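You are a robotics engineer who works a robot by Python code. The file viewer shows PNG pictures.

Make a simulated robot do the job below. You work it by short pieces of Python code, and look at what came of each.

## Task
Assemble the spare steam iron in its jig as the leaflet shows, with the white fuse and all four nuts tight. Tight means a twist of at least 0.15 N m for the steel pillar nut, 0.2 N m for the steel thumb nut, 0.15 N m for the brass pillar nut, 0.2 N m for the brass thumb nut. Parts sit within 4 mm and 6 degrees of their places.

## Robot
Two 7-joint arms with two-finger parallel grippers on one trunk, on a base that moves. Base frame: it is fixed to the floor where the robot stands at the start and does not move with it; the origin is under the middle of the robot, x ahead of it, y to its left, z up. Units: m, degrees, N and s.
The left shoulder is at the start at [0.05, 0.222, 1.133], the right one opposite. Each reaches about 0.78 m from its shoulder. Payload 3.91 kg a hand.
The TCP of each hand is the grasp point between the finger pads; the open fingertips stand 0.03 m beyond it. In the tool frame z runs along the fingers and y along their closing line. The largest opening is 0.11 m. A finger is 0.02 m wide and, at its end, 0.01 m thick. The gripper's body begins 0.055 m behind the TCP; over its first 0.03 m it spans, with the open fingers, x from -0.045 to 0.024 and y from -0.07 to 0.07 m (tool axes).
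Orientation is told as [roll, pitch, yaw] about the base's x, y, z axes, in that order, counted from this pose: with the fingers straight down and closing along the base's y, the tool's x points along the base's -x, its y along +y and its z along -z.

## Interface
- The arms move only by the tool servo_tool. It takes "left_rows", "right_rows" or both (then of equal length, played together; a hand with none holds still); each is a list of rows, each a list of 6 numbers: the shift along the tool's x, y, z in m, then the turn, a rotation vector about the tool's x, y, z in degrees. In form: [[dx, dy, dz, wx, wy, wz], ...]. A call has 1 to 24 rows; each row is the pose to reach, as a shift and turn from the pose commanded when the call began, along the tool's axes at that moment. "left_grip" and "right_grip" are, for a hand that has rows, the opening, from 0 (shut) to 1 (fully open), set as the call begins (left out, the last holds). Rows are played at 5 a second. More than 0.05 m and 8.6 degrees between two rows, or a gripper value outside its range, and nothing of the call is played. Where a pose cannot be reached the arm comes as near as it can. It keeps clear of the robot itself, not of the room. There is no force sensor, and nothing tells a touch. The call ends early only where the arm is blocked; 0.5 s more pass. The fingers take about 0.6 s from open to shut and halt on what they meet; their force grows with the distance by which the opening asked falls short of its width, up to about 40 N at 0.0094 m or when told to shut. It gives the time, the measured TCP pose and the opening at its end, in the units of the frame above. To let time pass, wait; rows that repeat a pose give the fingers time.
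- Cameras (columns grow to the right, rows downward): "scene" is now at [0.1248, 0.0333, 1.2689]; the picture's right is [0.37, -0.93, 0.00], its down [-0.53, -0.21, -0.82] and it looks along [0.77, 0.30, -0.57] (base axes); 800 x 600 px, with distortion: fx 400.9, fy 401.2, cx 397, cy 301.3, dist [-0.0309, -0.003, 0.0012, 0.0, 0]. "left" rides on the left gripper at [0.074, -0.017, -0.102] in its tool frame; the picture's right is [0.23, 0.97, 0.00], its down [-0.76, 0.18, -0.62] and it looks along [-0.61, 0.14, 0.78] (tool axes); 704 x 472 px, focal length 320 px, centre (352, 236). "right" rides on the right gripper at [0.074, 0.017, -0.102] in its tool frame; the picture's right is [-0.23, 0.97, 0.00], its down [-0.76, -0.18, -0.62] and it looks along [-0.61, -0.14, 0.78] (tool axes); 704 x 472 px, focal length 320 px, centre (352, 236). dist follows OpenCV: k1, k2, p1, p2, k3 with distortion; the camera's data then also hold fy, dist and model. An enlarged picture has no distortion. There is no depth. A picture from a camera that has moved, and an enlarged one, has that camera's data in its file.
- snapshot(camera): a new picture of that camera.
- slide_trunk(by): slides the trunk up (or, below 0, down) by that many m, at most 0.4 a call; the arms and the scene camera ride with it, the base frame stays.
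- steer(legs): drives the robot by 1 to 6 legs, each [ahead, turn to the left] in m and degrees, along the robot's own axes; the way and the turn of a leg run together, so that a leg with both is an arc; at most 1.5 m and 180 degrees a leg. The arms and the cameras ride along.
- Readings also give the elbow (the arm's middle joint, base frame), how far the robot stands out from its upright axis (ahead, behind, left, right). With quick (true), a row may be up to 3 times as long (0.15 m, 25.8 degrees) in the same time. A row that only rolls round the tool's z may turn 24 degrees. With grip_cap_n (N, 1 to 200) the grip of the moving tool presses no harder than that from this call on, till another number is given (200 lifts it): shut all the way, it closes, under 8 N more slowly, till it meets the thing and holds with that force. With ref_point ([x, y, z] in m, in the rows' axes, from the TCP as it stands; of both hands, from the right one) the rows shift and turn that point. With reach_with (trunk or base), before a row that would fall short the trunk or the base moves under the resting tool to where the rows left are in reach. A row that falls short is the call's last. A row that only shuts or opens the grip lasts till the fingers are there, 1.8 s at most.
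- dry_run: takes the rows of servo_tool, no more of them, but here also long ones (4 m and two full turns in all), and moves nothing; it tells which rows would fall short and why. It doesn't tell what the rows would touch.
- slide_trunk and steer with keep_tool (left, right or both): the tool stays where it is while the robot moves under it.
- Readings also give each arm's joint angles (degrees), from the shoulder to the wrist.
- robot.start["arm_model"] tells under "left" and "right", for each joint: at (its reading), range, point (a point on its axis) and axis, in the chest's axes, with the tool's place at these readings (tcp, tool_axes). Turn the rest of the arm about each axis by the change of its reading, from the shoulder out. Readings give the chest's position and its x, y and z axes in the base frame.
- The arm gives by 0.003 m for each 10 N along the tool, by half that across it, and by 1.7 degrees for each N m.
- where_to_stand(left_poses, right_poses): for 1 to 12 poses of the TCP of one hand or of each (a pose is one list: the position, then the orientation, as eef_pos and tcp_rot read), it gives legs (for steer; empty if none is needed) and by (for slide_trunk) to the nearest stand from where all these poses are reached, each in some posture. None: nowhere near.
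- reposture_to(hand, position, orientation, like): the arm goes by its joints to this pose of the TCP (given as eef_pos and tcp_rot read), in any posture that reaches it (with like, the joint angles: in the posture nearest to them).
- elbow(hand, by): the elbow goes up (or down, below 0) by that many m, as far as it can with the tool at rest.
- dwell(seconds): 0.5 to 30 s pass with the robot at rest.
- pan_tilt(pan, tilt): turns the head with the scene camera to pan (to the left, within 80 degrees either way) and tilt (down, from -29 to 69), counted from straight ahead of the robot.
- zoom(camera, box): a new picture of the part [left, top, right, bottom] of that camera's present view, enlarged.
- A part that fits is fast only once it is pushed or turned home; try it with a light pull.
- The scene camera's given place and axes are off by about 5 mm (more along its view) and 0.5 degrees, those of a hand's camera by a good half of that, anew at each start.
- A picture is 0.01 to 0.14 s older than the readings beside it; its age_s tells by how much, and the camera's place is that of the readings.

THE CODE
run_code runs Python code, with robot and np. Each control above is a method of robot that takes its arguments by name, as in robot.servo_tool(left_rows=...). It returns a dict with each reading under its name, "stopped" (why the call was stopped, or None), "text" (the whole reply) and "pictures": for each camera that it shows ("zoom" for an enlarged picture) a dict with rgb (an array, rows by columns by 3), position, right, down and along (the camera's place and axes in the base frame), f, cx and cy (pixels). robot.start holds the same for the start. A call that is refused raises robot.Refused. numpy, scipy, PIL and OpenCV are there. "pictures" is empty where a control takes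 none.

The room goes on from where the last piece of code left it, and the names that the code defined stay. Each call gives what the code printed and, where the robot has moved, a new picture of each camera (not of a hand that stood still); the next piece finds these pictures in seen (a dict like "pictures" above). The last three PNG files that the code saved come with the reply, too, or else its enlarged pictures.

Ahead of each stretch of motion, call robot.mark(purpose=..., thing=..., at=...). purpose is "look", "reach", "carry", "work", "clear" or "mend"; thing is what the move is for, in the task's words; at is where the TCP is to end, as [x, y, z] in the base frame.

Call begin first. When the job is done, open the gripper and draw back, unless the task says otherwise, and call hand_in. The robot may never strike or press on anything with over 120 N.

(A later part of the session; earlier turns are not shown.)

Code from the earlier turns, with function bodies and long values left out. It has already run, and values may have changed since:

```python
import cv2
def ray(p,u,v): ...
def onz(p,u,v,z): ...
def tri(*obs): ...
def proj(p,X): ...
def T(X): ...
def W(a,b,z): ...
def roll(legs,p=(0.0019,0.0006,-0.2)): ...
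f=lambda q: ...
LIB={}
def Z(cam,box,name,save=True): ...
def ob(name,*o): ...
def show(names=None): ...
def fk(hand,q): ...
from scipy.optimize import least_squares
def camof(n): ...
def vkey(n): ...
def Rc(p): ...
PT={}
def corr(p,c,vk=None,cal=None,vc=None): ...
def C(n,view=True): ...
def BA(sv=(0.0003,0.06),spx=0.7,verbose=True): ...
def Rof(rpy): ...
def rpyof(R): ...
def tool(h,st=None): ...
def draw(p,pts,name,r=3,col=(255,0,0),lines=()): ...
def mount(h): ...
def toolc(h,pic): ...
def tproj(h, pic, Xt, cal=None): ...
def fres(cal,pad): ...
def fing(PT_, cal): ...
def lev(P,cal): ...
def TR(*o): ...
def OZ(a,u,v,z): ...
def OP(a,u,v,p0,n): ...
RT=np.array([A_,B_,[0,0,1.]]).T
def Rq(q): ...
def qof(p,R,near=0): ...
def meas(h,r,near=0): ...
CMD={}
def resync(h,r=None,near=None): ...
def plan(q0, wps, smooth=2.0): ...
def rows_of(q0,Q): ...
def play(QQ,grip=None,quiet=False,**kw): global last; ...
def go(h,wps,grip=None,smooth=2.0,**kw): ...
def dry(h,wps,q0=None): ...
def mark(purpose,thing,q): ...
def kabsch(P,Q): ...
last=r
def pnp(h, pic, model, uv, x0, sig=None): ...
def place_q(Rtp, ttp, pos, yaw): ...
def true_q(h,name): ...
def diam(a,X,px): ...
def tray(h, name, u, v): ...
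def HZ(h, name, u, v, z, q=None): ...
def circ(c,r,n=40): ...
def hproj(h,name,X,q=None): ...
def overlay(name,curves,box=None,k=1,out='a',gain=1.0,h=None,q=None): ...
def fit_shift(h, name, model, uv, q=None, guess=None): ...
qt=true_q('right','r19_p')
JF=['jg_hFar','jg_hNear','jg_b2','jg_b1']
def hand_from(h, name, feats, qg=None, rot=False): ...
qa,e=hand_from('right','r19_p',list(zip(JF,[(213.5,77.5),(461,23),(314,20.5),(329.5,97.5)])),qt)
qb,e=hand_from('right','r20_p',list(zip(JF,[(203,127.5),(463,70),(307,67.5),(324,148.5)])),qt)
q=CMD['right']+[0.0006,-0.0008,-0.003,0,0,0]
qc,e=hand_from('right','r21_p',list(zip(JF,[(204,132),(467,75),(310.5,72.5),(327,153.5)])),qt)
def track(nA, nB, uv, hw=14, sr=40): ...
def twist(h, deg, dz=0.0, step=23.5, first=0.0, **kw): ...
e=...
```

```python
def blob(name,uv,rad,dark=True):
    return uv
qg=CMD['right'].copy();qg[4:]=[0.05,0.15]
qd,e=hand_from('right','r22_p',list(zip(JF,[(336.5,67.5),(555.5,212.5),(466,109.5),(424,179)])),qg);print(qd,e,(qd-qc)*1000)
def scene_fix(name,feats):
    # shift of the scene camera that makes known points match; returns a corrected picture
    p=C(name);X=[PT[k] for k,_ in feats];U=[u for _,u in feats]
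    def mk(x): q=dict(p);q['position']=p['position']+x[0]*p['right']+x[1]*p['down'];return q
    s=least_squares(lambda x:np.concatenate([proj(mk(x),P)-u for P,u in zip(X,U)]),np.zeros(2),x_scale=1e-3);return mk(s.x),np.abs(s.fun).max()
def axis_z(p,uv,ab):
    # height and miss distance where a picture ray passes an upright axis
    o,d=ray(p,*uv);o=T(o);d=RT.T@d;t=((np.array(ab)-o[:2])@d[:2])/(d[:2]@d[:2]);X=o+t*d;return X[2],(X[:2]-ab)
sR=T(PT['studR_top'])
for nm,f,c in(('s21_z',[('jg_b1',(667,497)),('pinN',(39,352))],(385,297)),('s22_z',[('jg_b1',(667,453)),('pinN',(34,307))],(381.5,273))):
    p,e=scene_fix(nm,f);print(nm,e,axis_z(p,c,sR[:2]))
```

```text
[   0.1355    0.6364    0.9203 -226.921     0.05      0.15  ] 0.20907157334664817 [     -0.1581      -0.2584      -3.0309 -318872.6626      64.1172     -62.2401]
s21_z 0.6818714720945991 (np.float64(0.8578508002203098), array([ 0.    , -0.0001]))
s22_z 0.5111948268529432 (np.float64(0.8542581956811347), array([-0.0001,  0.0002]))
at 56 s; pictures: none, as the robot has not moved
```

```python
print('cam-derived',true_q('right','r22_p'),last['text'])
Z('scene',[315,395,505,535],'s22_jig')
p=C('s22_jig')
draw(p,[PT[k] for k in JF+['studF_top','pinN','jig_BL']],'a',r=5)
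p=corr(seen['right'],'right');draw(p,[PT[k] for k in JF+['pinN','jig_BL','sh_hR']],'b',r=3)
```

```text
cam-derived [   0.1362    0.6355    0.9211 -228.083    -0.0418    0.1883] time: 56.2
left_eef_pos: [0.2298, 0.6468, 1.1074]
left_tcp_rot: [0.0, 0.0, 55.6]
left_finger_gap: 0.11
left_joint angles: [-23.4, 130.0, 45.9, 119.4, 128.9, -84.8, 51.4]
left_elbow: [-0.0565, 0.6118, 1.3127]
right_eef_pos: [0.5032, 0.5495, 0.921]
right_tcp_rot: [0.0, 0.2, 148.9]
right_finger_gap: 0.0073
right_joint angles: [81.1, 25.0, -83.3, 102.5, -97.2, 94.6, 163.4]
right_elbow: [0.6828, 0.3248, 1.0909]
right joints allow a turn about the tool's z of: [10.0, -330.0]
trunk travel left (down, up): [-0.377, 0.106]
robot x, y, heading: [0.2241, 0.2398, 55.5]
stands out: [0.467, 0.293, 0.513, 0.387]
chest position: [0.2259, 0.243, 1.1298]
chest axes: [[0.567, 0.8237, -0.0001], [-0.8237, 0.567, 0.0], [0.0001, 0.0001, 1.0]]
head pan, tilt: [-14.0, 38.1]
at 56 s; pictures: s22_jig.png, a.png, b.png
```

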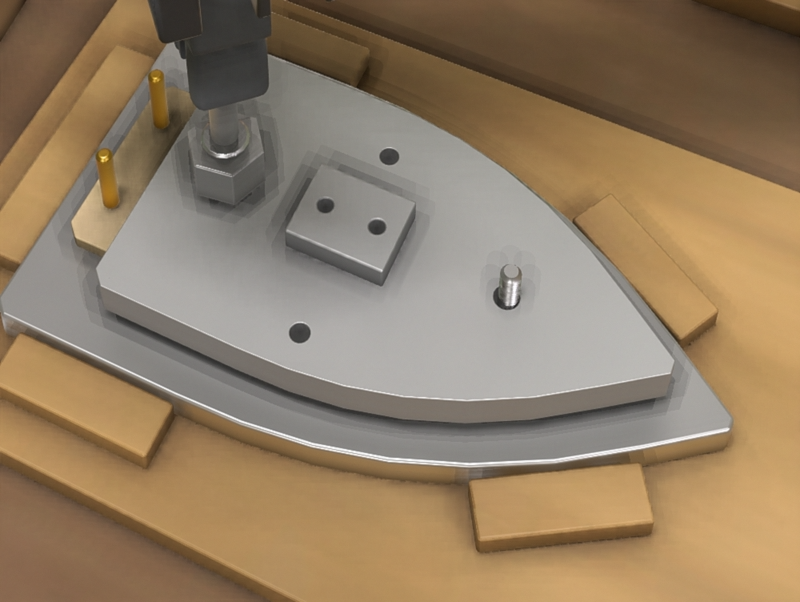

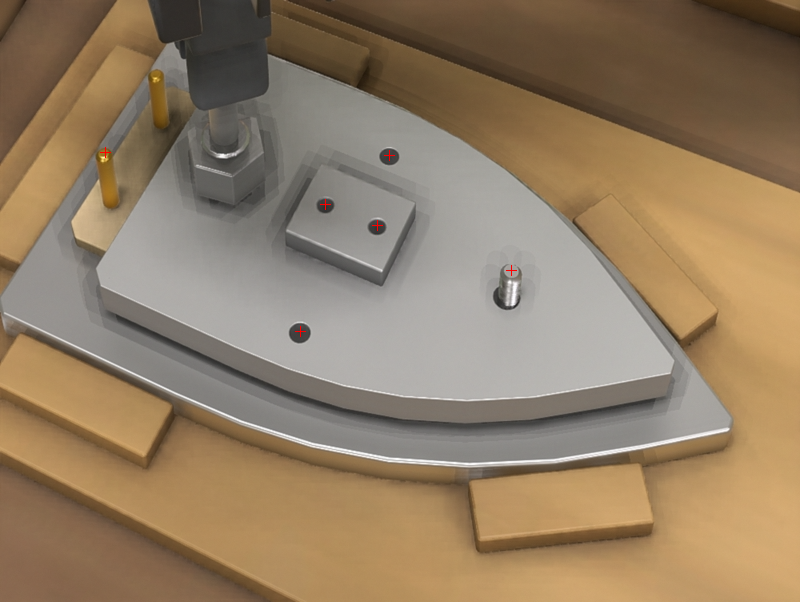

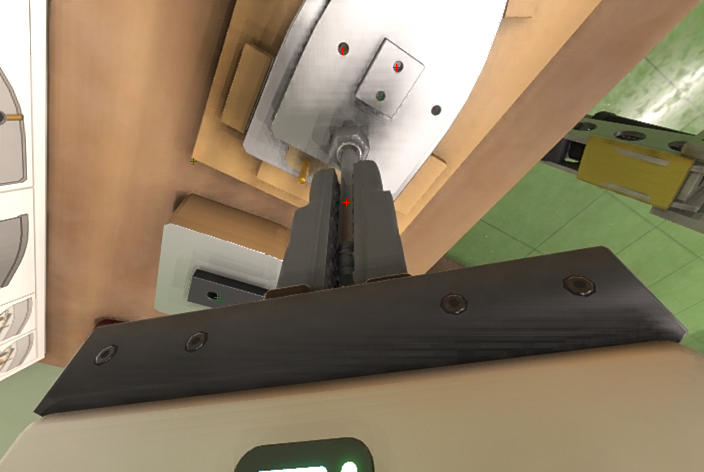

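```python
Z('right',[250,20,450,220],'r22b_p',save=False)
print(LIB['r22_p']['age_s'],LIB['r22b_p']['age_s'],[track('r22_p','r22b_p',u) for u in [(336.5,67.5),(555.5,212.5)]])
print(LIB['r22_p']['position'],LIB['r22b_p']['position'])
r=robot.dwell(seconds=0.5);last=r
Z('right',[250,20,450,220],'r22c_p',save=False)
print(r['time'],LIB['r22c_p']['age_s'],[track('r22_p','r22c_p',u) for u in [(336.5,67.5),(555.5,212.5)]],LIB['r22c_p']['position'],r['right_tcp_rot'],r['right_joint angles'])
```

```text
0.119 0.119 [(array([336.4906,  67.4961]), 0.9997650384902954), (array([555.5009, 212.5002]), 0.9999071955680847)]
[0.5579 0.497  1.0233] [0.5579 0.497  1.0233]
56.7 0.097 [(array([332.6106,  67.8218]), 0.9899440407752991), (array([554.85  , 208.9015]), 0.9827504754066467)] [0.5579 0.4971 1.0233] [0.1, 0.2, 149.0] [81.1, 25.0, -83.4, 102.5, -97.2, 94.6, 163.3]
at 57 s; pictures: scene, 163_zoom.png, 165_zoom.png
```

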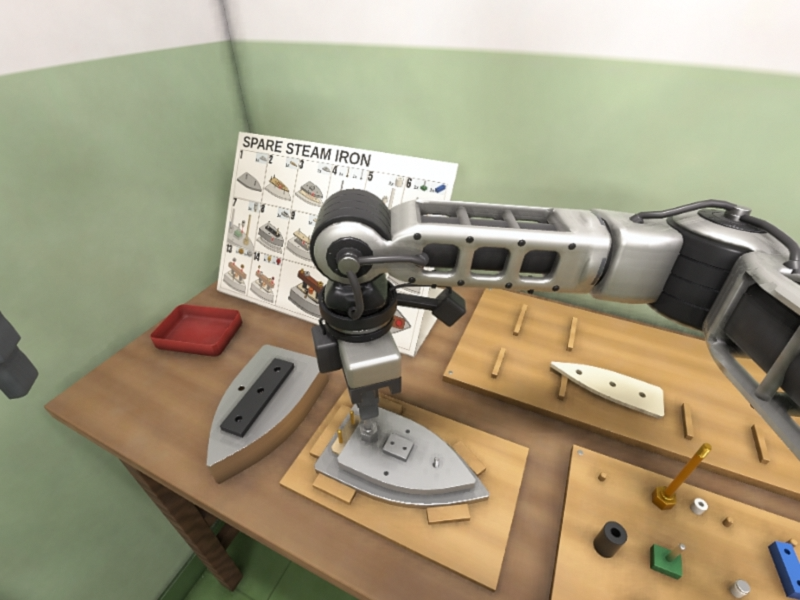

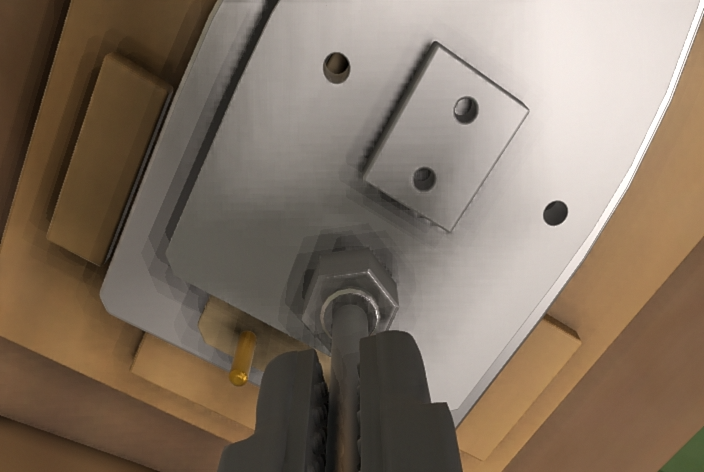

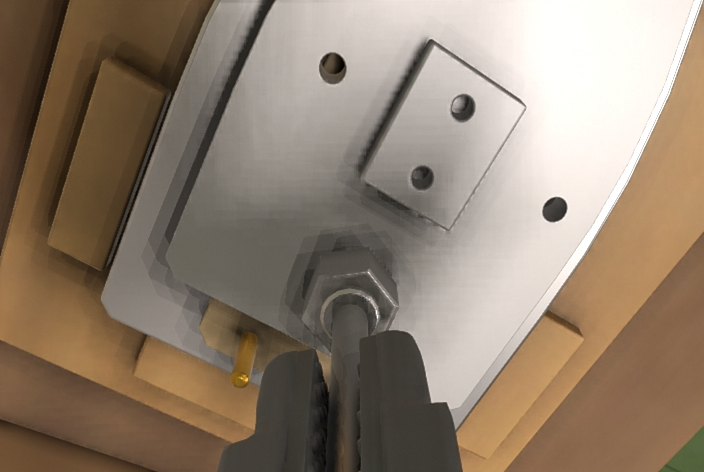

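```python
import time
def rewind(h,deg,gap,dz=0.0):
    # open, roll back anticlockwise, shut again
    play({h:np.array([CMD[h]])},grip={h:gap},quiet=True)
    twist(h,-deg,dz=dz,quiet=True)
def shut(h,cap=200,**kw): return play({h:np.array([CMD[h]])},grip={h:0.0},grip_cap_n=cap,**kw)
def twist2(h,degs,dzs,**kw):
    q=CMD[h];Q=np.array([q+[0,0,-z,-d,0,0] for d,z in zip(degs,dzs)]);return play({h:Q},**kw)
rewind('right',320,0.02,dz=0.0008)
r=shut('right')
Z('right',[250,20,450,220],'r23_p')
degs=np.r_[np.arange(1,10)*23,222,236,250,262,272,280,285,287];r=twist2('right',degs,np.minimum(degs/360*0.0039,0.0026))
time.sleep(0.3)
Z('right',[250,20,450,220],'r24_p');Z('scene',[345,400,395,450],'s24_z')
```

```text
t=61.1 right cmd [ 0.1361  0.6367  0.9204 92.      0.      0.    ] err mm [ 0.3 -0.6  0.3] deg [-0.1   0.01 -0.2 ] gap 0.0069 j [86.4, 25.3, -90.7, 102.6, -93.8, 88.3, -156.1]
t=64.8 right cmd [   0.1361    0.6367    0.9178 -195.        0.        0.    ] err mm [-0.1 -1.4  1.1] deg [-0.2   0.04 -0.22] gap 0.0069 j [81.9, 25.1, -84.7, 102.5, -96.6, 93.2, 130.7]
at 65 s; pictures: scene, right, r23_p.png, r24_p.png, s24_z.png
```

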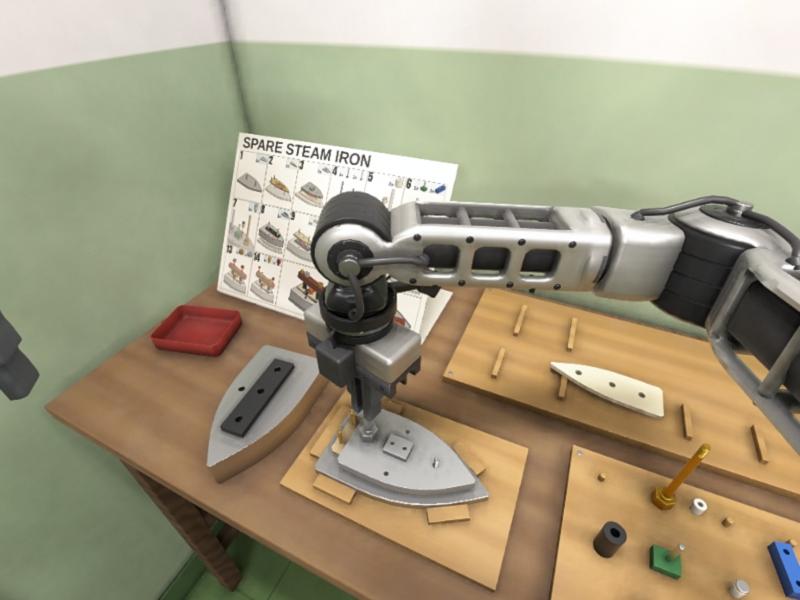

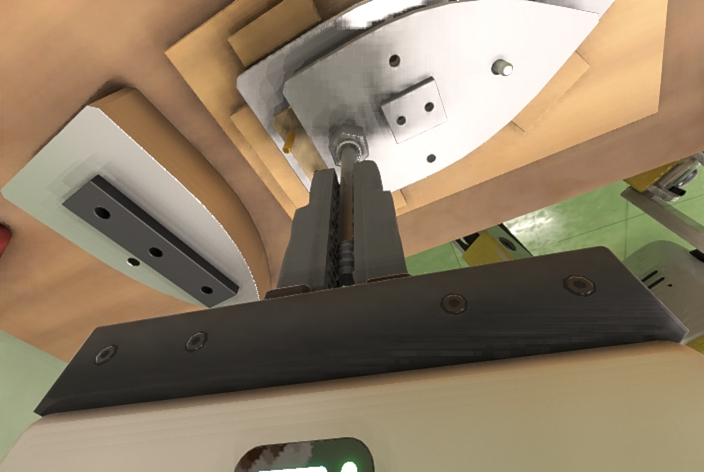

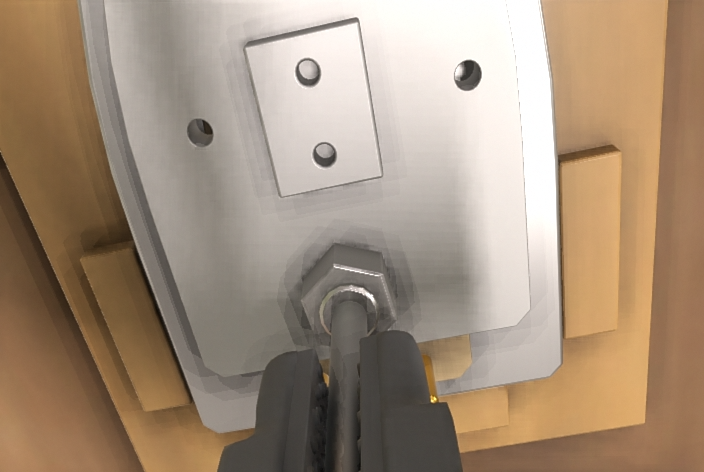

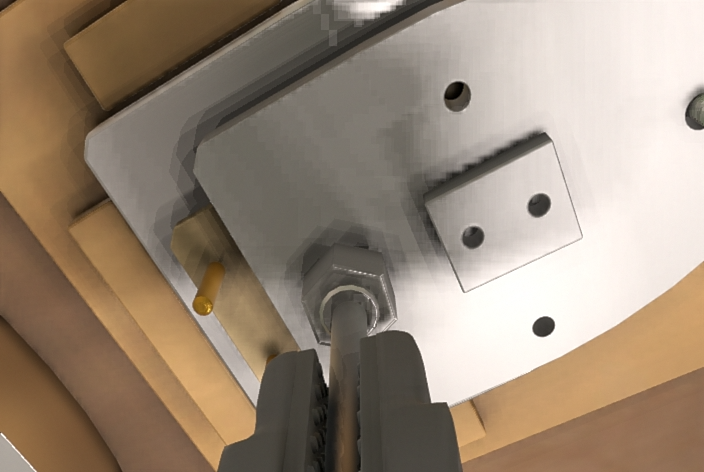

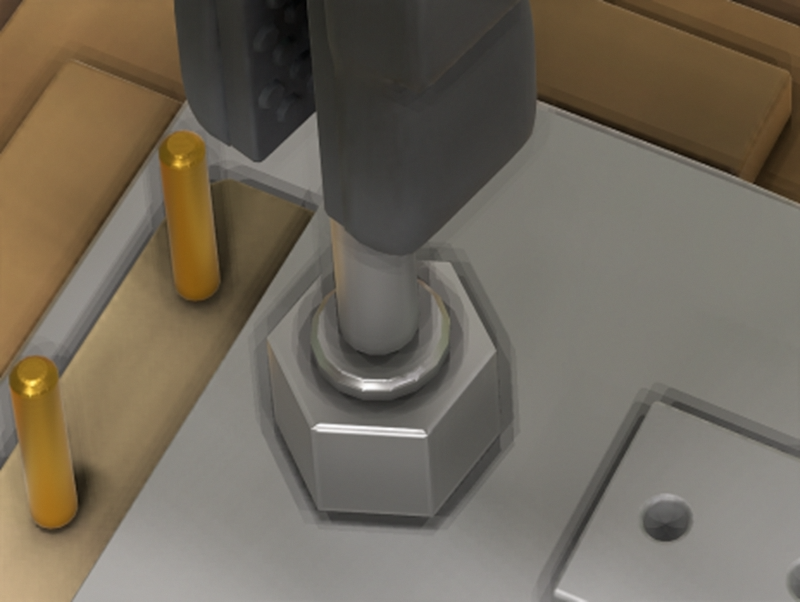

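```python
qg=CMD['right'].copy()
qe,e=hand_from('right','r24_p',list(zip(JF,[(457,96),(543.5,326.5),(539.5,205),(472.5,237)])),qg);print(qe,e)
qf,e=hand_from('right','r23_p',list(zip(JF,[(200.5,132.5),(468,75),(308,72),(324.5,154.5)])),np.array([*qg[:3],92,0,0]));print(qf,e)
p,e=scene_fix('s24_z',[('jg_b1',(666.5,517)),('pinN',(34,370))]);print(e,axis_z(p,(381.5,344),sR[:2]))
# hex top centre from opposite corners
for nm,f,c in(('s21_z',[('jg_b1',(667,497)),('pinN',(39,352))],((271+499)/2,(308+296)/2)),('s22_z',[('jg_b1',(667,453)),('pinN',(34,307))],((273+489)/2,(246+306)/2)),('s24_z',[('jg_b1',(666.5,517)),('pinN',(34,370))],((267+497)/2,(344+350)/2))):
    p,e=scene_fix(nm,f);print(nm,axis_z(p,c,sR[:2]))
print(T(PT['jg_hNear']),T(PT['jg_hFar']),last['time'],robot.snapshot(camera='right')['text'])
```

```text
[   0.1345    0.6365    0.9192 -193.9235    0.        0.    ] 0.3799705562228155
[ 0.1355  0.6369  0.9202 92.0529  0.      0.    ] 0.36730647672033
0.4550132626679897 (np.float64(0.8530339111882317), array([-0.0001,  0.0002]))
s21_z (np.float64(0.8570099013972872), array([ 0., -0.]))
s22_z (np.float64(0.8537681244837687), array([-0.0002,  0.0003]))
s24_z (np.float64(0.8525231920471796), array([-0.0001,  0.0002]))
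[0.1017 0.5965 0.8366] [0.1616 0.5965 0.8367] 64.8 taken
at 65 s; pictures: none, as the robot has not moved
```

```python
def corner_z(p,uv,ab,rad):
    o,d=ray(p,*uv);o=T(o);d=RT.T@d;w=o[:2]-ab;a=d[:2]@d[:2];b=w@d[:2];c=w@w-rad**2;t=(-b-np.sqrt(b*b-a*c))/a;return (o+t*d)[2]
for nm,f,cs in(('s21_z',[('jg_b1',(667,497)),('pinN',(39,352))],[(329,470),(444,467),(325,386),(439,383)]),('s24_z',[('jg_b1',(666.5,517)),('pinN',(34,370))],[(316,512),(433,516),(311,429),(427,433)])):
    p,e=scene_fix(nm,f);print(nm,[round(corner_z(p,c,sR[:2],0.01097),4) for c in cs])
```

```text
s21_z [np.float64(0.8422), np.float64(0.8426), np.float64(0.8571), np.float64(0.8571)]
s24_z [np.float64(0.8367), np.float64(0.8383), np.float64(0.8514), np.float64(0.8527)]
at 65 s; pictures: none, as the robot has not moved
```

```python
rewind('right',287,0.02,dz=-0.001)
r=shut('right',quiet=True)
Z('right',[250,20,450,220],'r25_p')
degs=np.r_[np.arange(1,13)*23,294,308,316,320,320];r=twist2('right',degs,np.minimum(degs/360*0.0014,0.001))
Z('right',[250,20,450,220],'r26_p');Z('scene',[345,400,395,450],'s26_z')
```

```text
t=73.0 right cmd [   0.1361    0.6367    0.9178 -228.        0.        0.    ] err mm [ 0.1 -1.1 -1.3] deg [-0.2  0.   0. ] gap 0.0072 j [76.2, 24.7, -80.0, 102.4, -101.4, 96.5, 162.7]
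at 73 s; pictures: scene, right, r25_p.png, r26_p.png, s26_z.png
```

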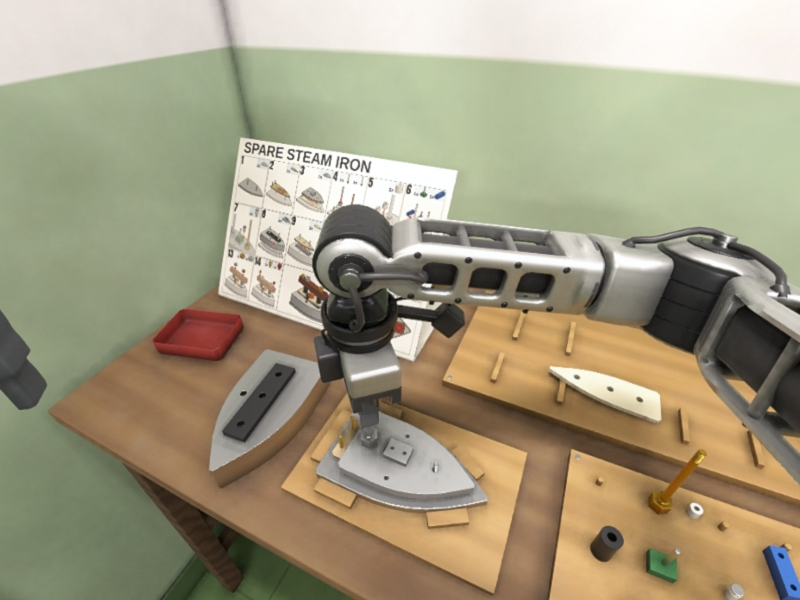

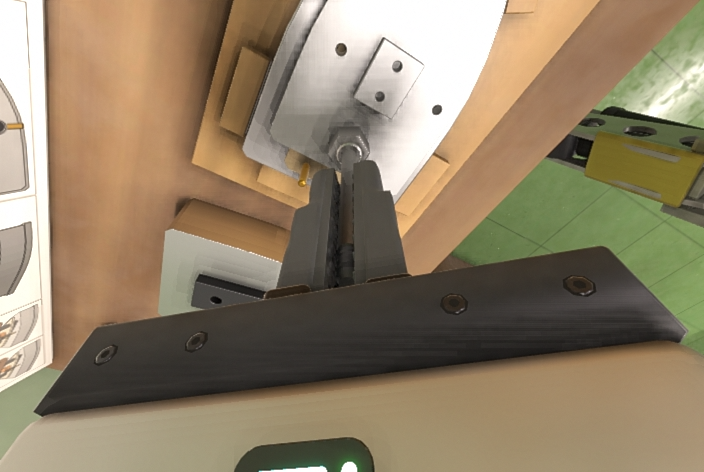

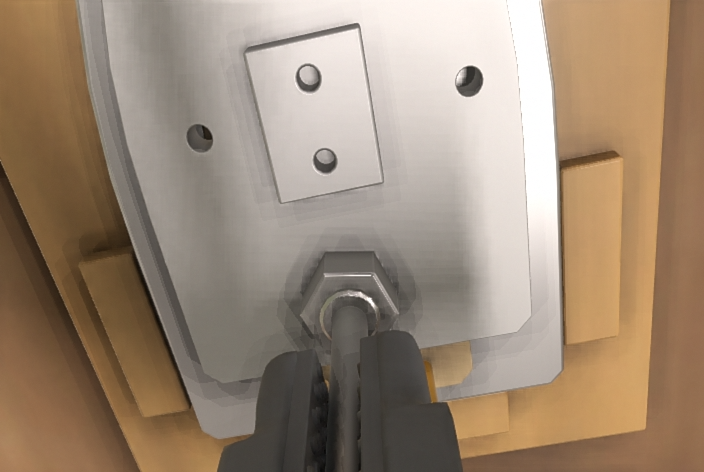

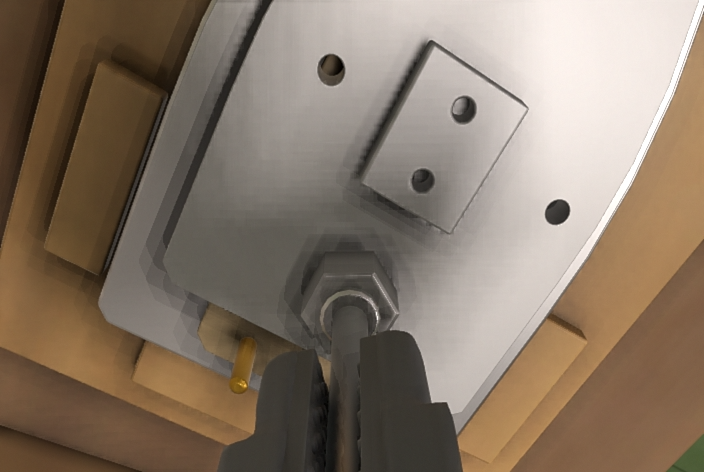

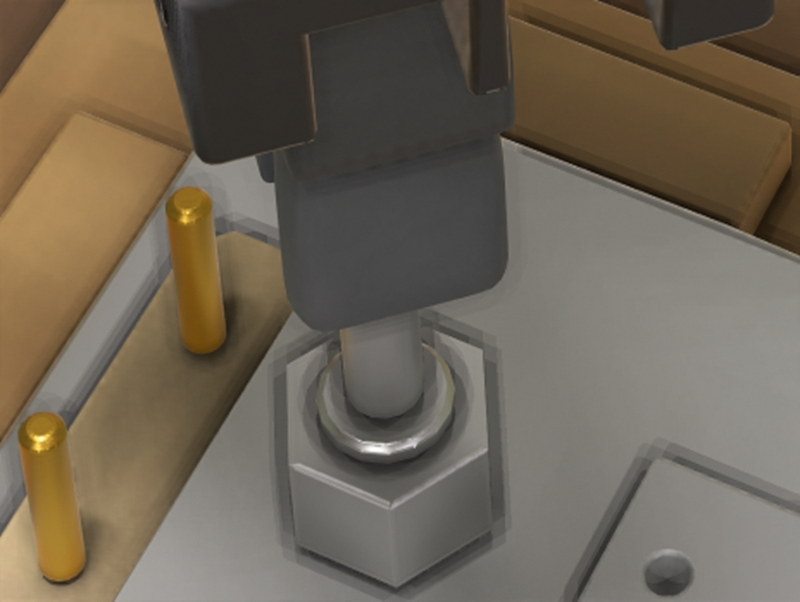

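```python
p,e=scene_fix('s26_z',[('jg_b1',(668,572)),('pinN',(42,427))]);print(e,'ring',axis_z(p,(385.5,399.5),sR[:2]),[round(corner_z(p,c,sR[:2],0.01097),4) for c in[(395,588),(393,506)]])
qg=CMD['right'].copy()
qe,e=hand_from('right','r26_p',list(zip(JF,[(331,69.5),(557.5,212),(463.5,109.5),(422.5,180.5)])),qg);print(qe,e)
qf,e=hand_from('right','r25_p',list(zip(JF,[(200,138),(469,81),(308.5,78),(325,160.5)])),np.array([*qg[:3],92,0,0]));print(qf,e)
print(track('r25_p','r26_p',(372,275),10,10),track('r23_p','r24_p',(383,273),10,10))
```

```text
0.7038152280573513 ring (np.float64(0.8532762407439827), array([-0.0001,  0.0002])) [np.float64(0.837), np.float64(0.8515)]
[   0.1353    0.6363    0.917  -228.099     0.        0.    ] 0.5199985199736261
[ 0.1353  0.6361  0.9185 92.1589  0.      0.    ] 0.313310997768383
(array([371.9071, 275.0406]), 0.7635610699653625) (array([380.6641, 273.1249]), 0.34982267022132874)
at 73 s; pictures: none, as the robot has not moved
```

```python
rewind('right',320,0.02,dz=0.0)
r=shut('right',quiet=True)
Z('right',[315,105,385,175],'r27_z')
degs=np.r_[np.arange(1,13)*23,294,308,316,320,320];r=twist2('right',degs,np.minimum(degs/360*0.00125,0.0007))
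Z('right',[250,20,450,220],'r28_p',save=False);Z('right',[315,105,385,175],'r28_z');Z('scene',[345,405,395,455],'s28_z')
```

```text
t=81.8 right cmd [   0.1361    0.6367    0.9171 -228.        0.        0.    ] err mm [-1.4 -0.6 -0.6] deg [-0.3  0.   0. ] gap 0.007 j [76.0, 24.6, -80.0, 102.3, -101.5, 96.5, 162.8]
at 82 s; pictures: scene, r27_z.png, r28_z.png, s28_z.png
```

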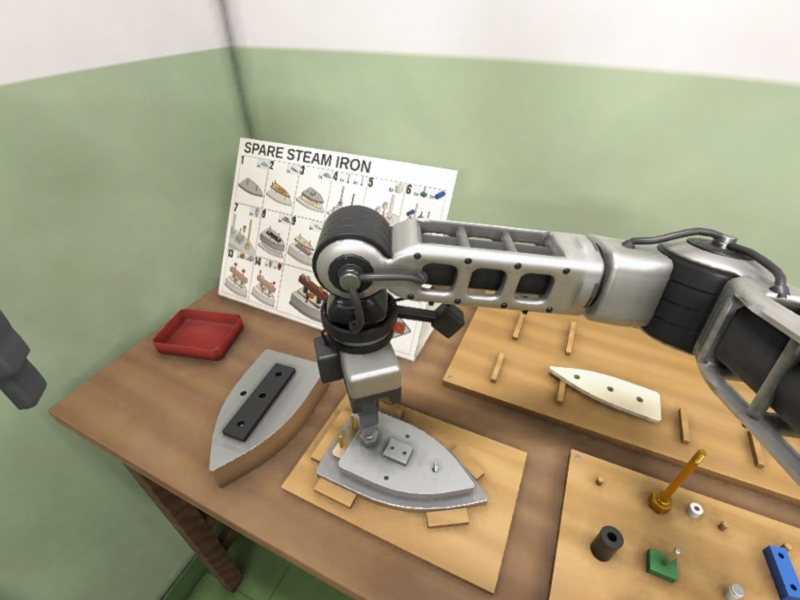

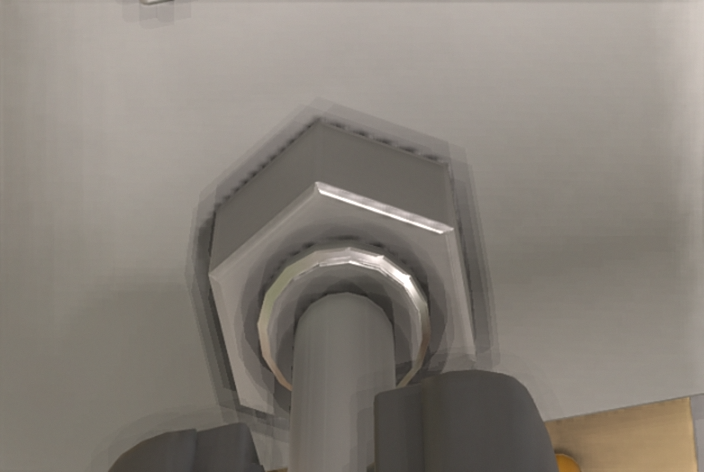

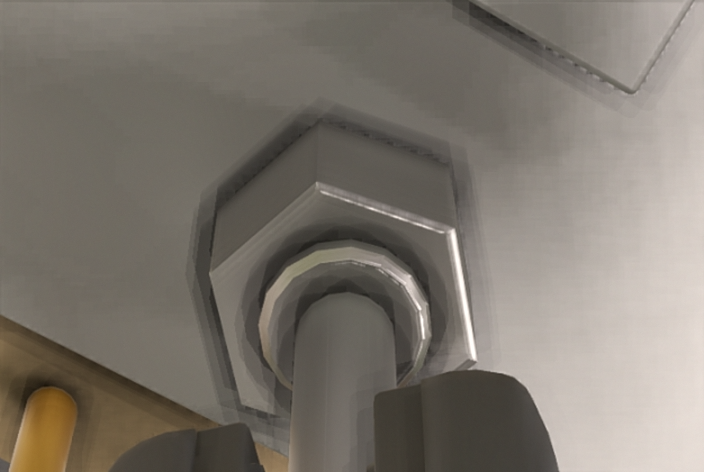

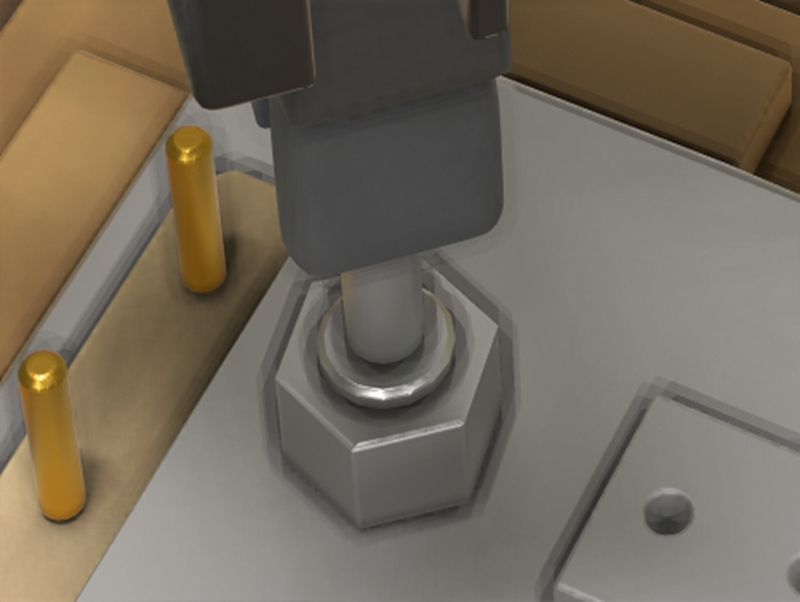

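```python
p,e=scene_fix('s28_z',[('jg_b1',(668,511)),('pinN',(42,365))]);print(e,'ring',axis_z(p,(386,345.5),sR[:2]),[round(corner_z(p,c,sR[:2],0.01097),4) for c in[(362,527),(467,501),(354,450),(463,424)]])
rewind('right',320,0.02,dz=0.0)
r=shut('right',quiet=True)
Z('right',[315,105,385,175],'r29_z')
degs=np.r_[np.arange(1,9)*20,175,185,190,190];r=twist2('right',degs,np.minimum(degs/360*0.00125,0.0005))
Z('right',[250,20,450,220],'r30_p',save=False);Z('right',[315,105,385,175],'r30_z');Z('scene',[345,405,395,455],'s30_z')
```

```text
0.8133984834623789 ring (np.float64(0.8519885263547797), array([-0.0002,  0.0002])) [np.float64(0.8363), np.float64(0.8365), np.float64(0.85), np.float64(0.8501)]
t=88.9 right cmd [  0.1361   0.6367   0.9166 -98.       0.       0.    ] err mm [-1.3 -0.7 -0.4] deg [-0.2   0.03  0.2 ] gap 0.0069 j [80.6, 25.1, -85.9, 102.2, -98.3, 91.9, 33.5]
at 89 s; pictures: scene, right, r29_z.png, r30_z.png, s30_z.png
```

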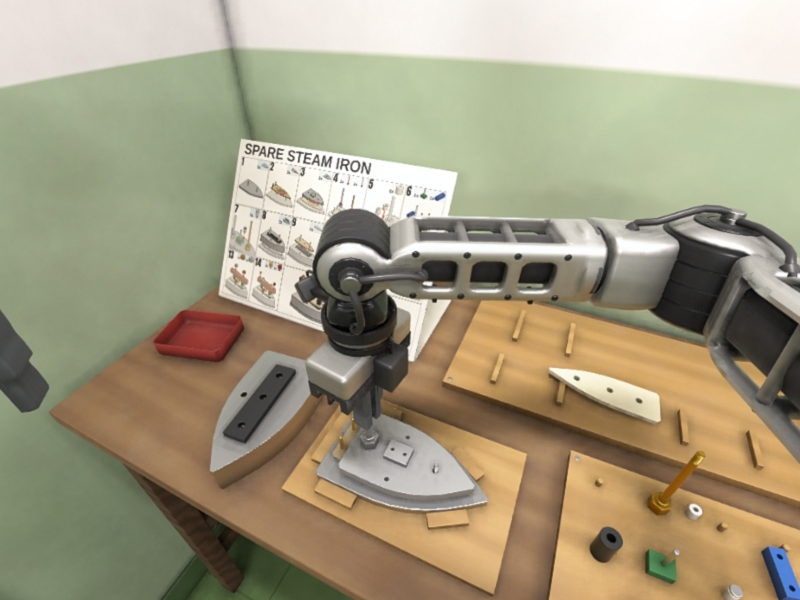

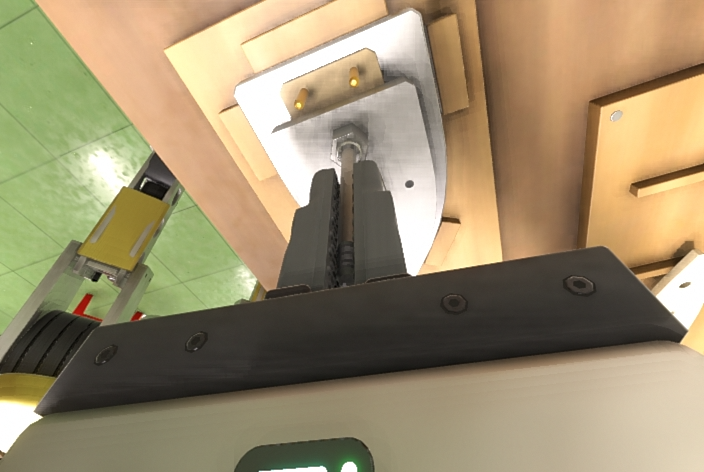

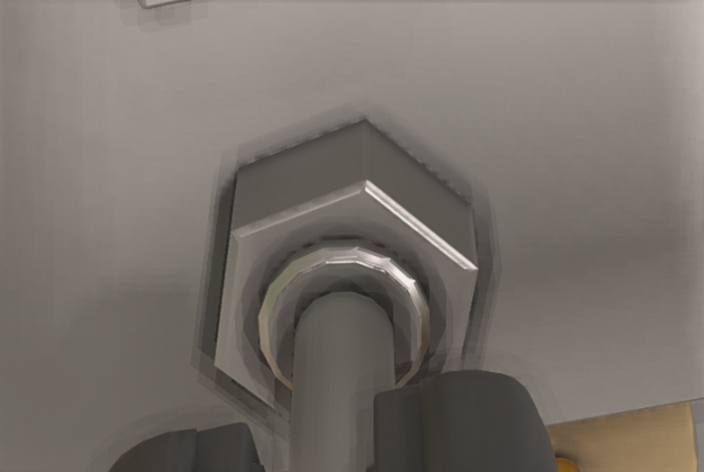

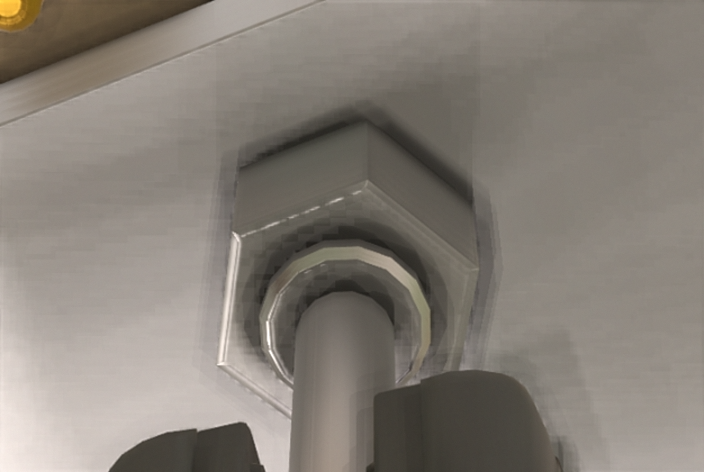

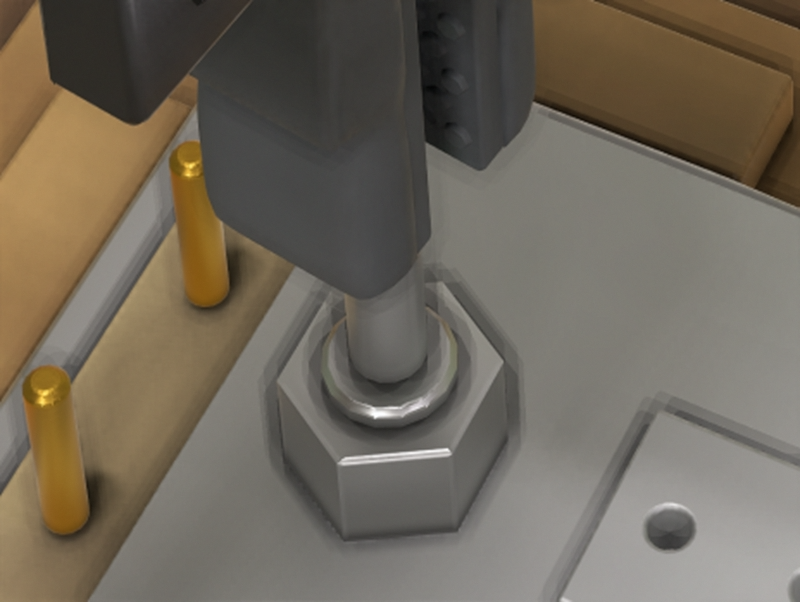

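```python
degs=np.r_[np.arange(1,8)*16,124,130,130];r=twist2('right',degs,np.minimum(degs/360*0.00125,0.0004))
Z('right',[250,20,450,220],'r31_p');Z('right',[315,105,385,175],'r31_z');Z('scene',[345,405,395,455],'s31_z')
```

```text
t=91.0 right cmd [   0.1361    0.6367    0.9162 -228.        0.        0.    ] err mm [ 0.2 -1.2 -1. ] deg [0.2 0.  0. ] gap 0.007 j [74.3, 24.4, -78.5, 102.3, -103.0, 97.6, 162.0]
at 91 s; pictures: scene, right, r31_p.png, r31_z.png, s31_z.png
```

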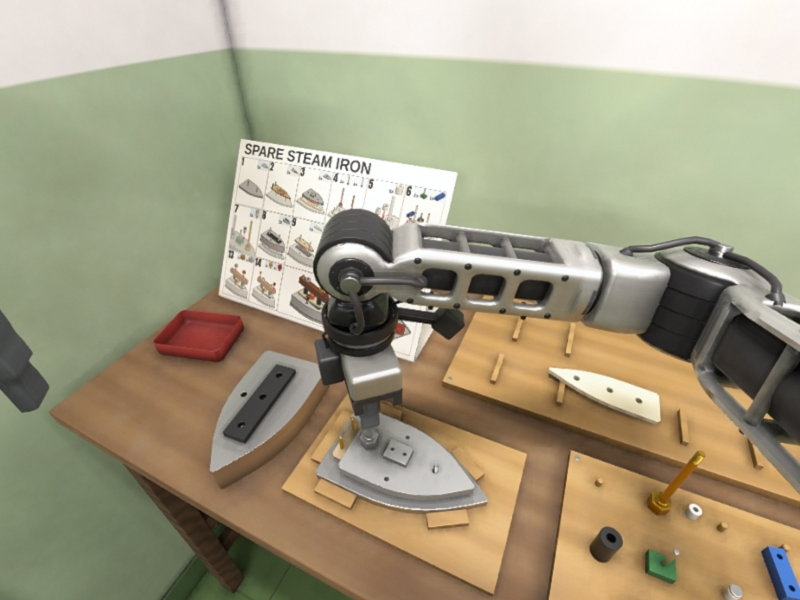

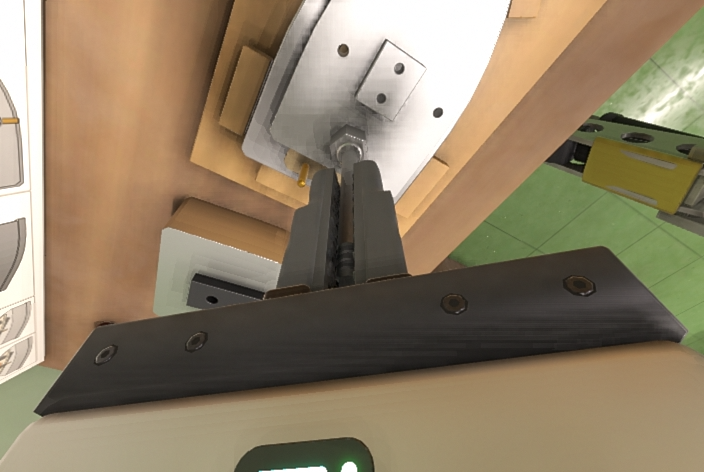

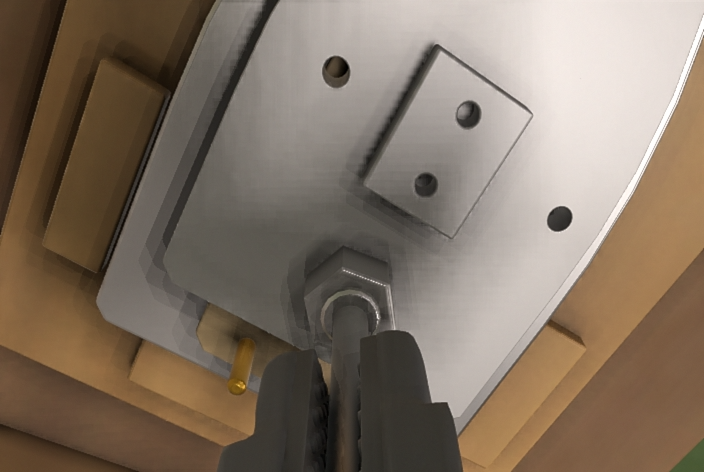

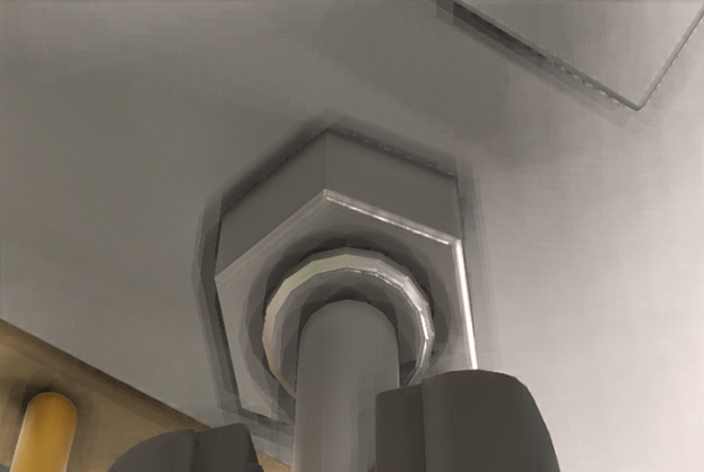

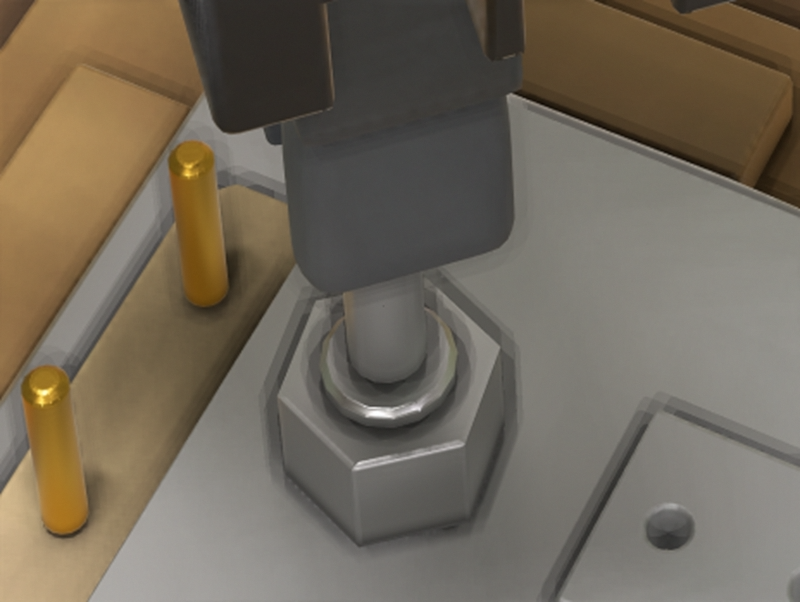

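```python
Z('right',[0,0,704,472],'r31_full',save=False)
j0=last['right_joint angles'][6];y0=last['right_tcp_rot'][2]
q=CMD['right']
r=play({'right':np.array([q,q])},grip={'right':0.022})
Z('right',[250,20,450,220],'r32_p',save=False);Z('right',[0,0,704,472],'r32_full',save=False)
uv31=[(336,71.5),(560,218.5),(468.5,114.5),(426,185)]
for nm in('r26_p','r28_p','r31_p','r32_p'):
    uv=[track('r31_p',nm,u,18,14)[0] for u in uv31];print(nm,hand_from('right',nm,list(zip(JF,uv)),q))
print(j0,y0,last['right_joint angles'][6],last['right_tcp_rot'][2])
```

```text
t=91.7 right cmd [   0.1361    0.6367    0.9162 -228.        0.        0.    ] err mm [ 0.2 -1.1 -1. ] deg [0.2 0.  0. ] gap 0.0221 j [74.3, 24.4, -78.5, 102.3, -103.0, 97.6, 162.1]
r26_p (array([   0.1354,    0.6363,    0.9169, -228.1814,    0.    ,    0.    ]), np.float64(0.23454339417082792))
r28_p (array([   0.135 ,    0.6367,    0.9162, -227.9567,    0.    ,    0.    ]), np.float64(0.26737561695551904))
r31_p (array([   0.1356,    0.6361,    0.9158, -227.0754,    0.    ,    0.    ]), np.float64(0.288200098423431))
r32_p (array([   0.1356,    0.6361,    0.9158, -227.8943,    0.    ,    0.    ]), np.float64(0.21416958285180954))
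162.0 149.0 162.1 149.0
at 92 s; pictures: scene, right, 207_zoom.png, 209_zoom.png, 210_zoom.png
```

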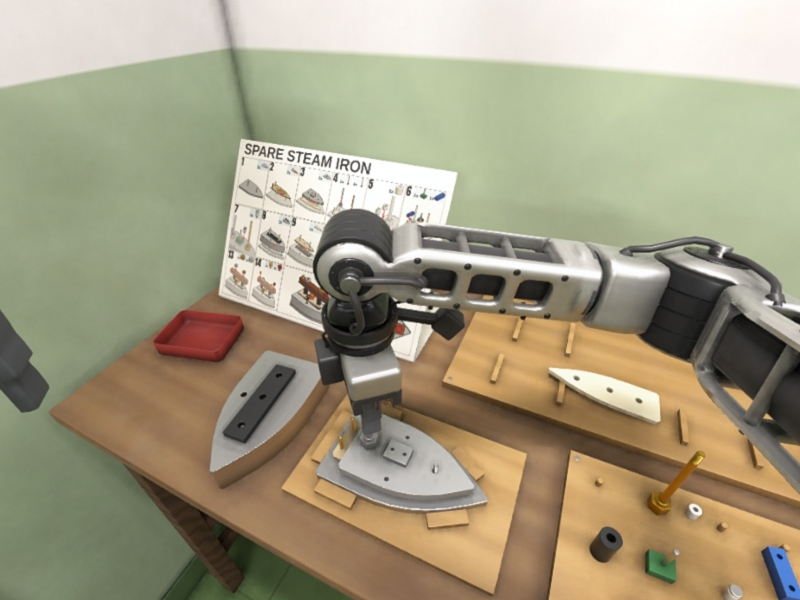

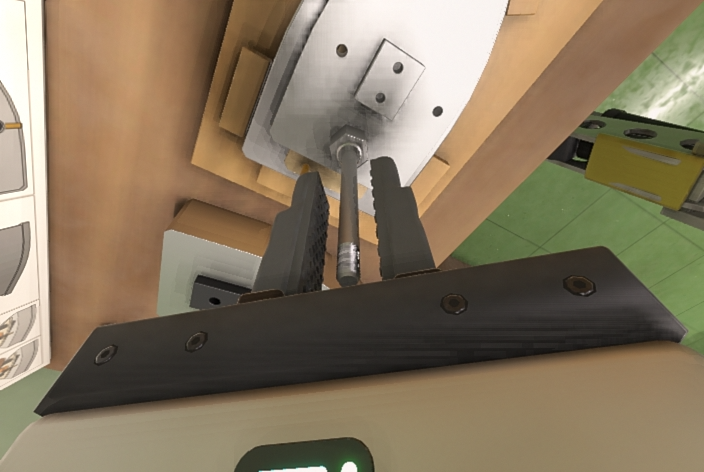

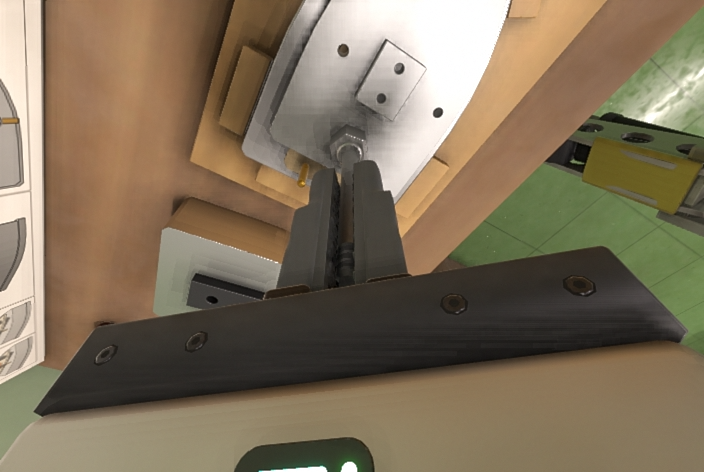

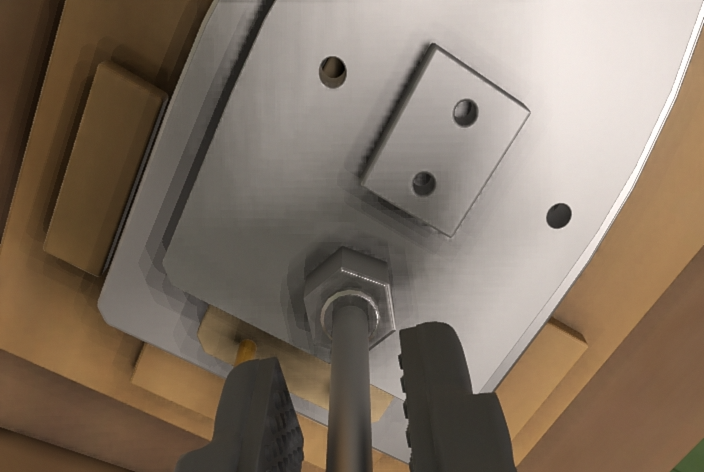

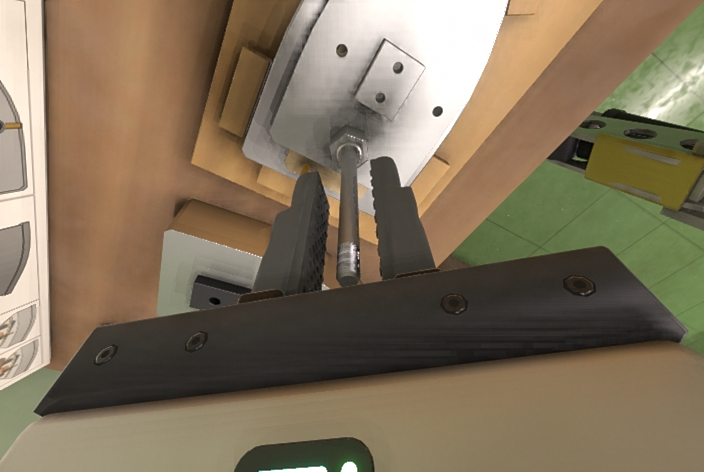

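```python
print([(n,LIB[n]['age_s']) for n in('r22_p','r24_p','r26_p','r28_p','r30_p','r31_p','r32_p')])
twist('right',-40,quiet=True)
r=shut('right',quiet=True)
degs=np.array([8,16,22,26,28,28,28,28]);r=twist2('right',degs,0*degs)
Z('right',[250,20,450,220],'r33_p');a=(r['right_joint angles'],r['right_tcp_rot'],true_q('right','r33_p')[3]);Z('scene',[345,405,395,455],'s33_z')
q=CMD['right'];r=play({'right':np.array([q,q,q])},grip={'right':0.022})
Z('right',[250,20,450,220],'r34_p');print(a,'\n',(r['right_joint angles'],r['right_tcp_rot'],true_q('right','r34_p')[3]))
def feats(h,name,keys,q=None): return [hproj(h,name,T(PT[k]),q) for k in keys]
uv=feats('right','r33_p',JF,q+[-.0005,-.0006,0,0,0,0])
print(hand_from('right','r33_p',list(zip(JF,uv)),q),hand_from('right','r34_p',list(zip(JF,[track('r33_p','r34_p',u,20,10)[0] for u in uv])),q),LIB['r33_p']['age_s'],LIB['r34_p']['age_s'])
```

```text
[('r22_p', 0.119), ('r24_p', 0.123), ('r26_p', 0.126), ('r28_p', 0.097), ('r30_p', 0.114), ('r31_p', 0.119), ('r32_p', 0.104)]
t=94.8 right cmd [   0.1361    0.6367    0.9162 -216.        0.        0.    ] err mm [ 0.  -2.5 -0.7] deg [ 0.    0.08 -0.06] gap 0.0073 j [75.1, 24.6, -79.8, 102.3, -102.4, 96.5, 150.3]
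t=95.8 right cmd [   0.1361    0.6367    0.9162 -216.        0.        0.    ] err mm [ 0.3 -3.  -0.8] deg [ 0.    0.08 -0.06] gap 0.0223 j [75.1, 24.7, -79.8, 102.3, -102.4, 96.5, 150.3]
([75.1, 24.6, -79.8, 102.3, -102.4, 96.5, 150.3], [0.0, -0.1, 160.8], np.float64(-216.13313905726903)) 
 ([75.1, 24.7, -79.8, 102.3, -102.4, 96.5, 150.3], [0.0, -0.1, 160.8], np.float64(-216.1444945879664))
(array([   0.1356,    0.6361,    0.9162, -216.    ,    0.    ,    0.    ]), np.float64(1.1368683772161603e-13)) (array([   0.1359,    0.6356,    0.9161, -216.0097,    0.    ,    0.    ]), np.float64(0.03891086255424625)) 0.112 0.114
at 96 s; pictures: scene, right, r33_p.png, s33_z.png, r34_p.png
```

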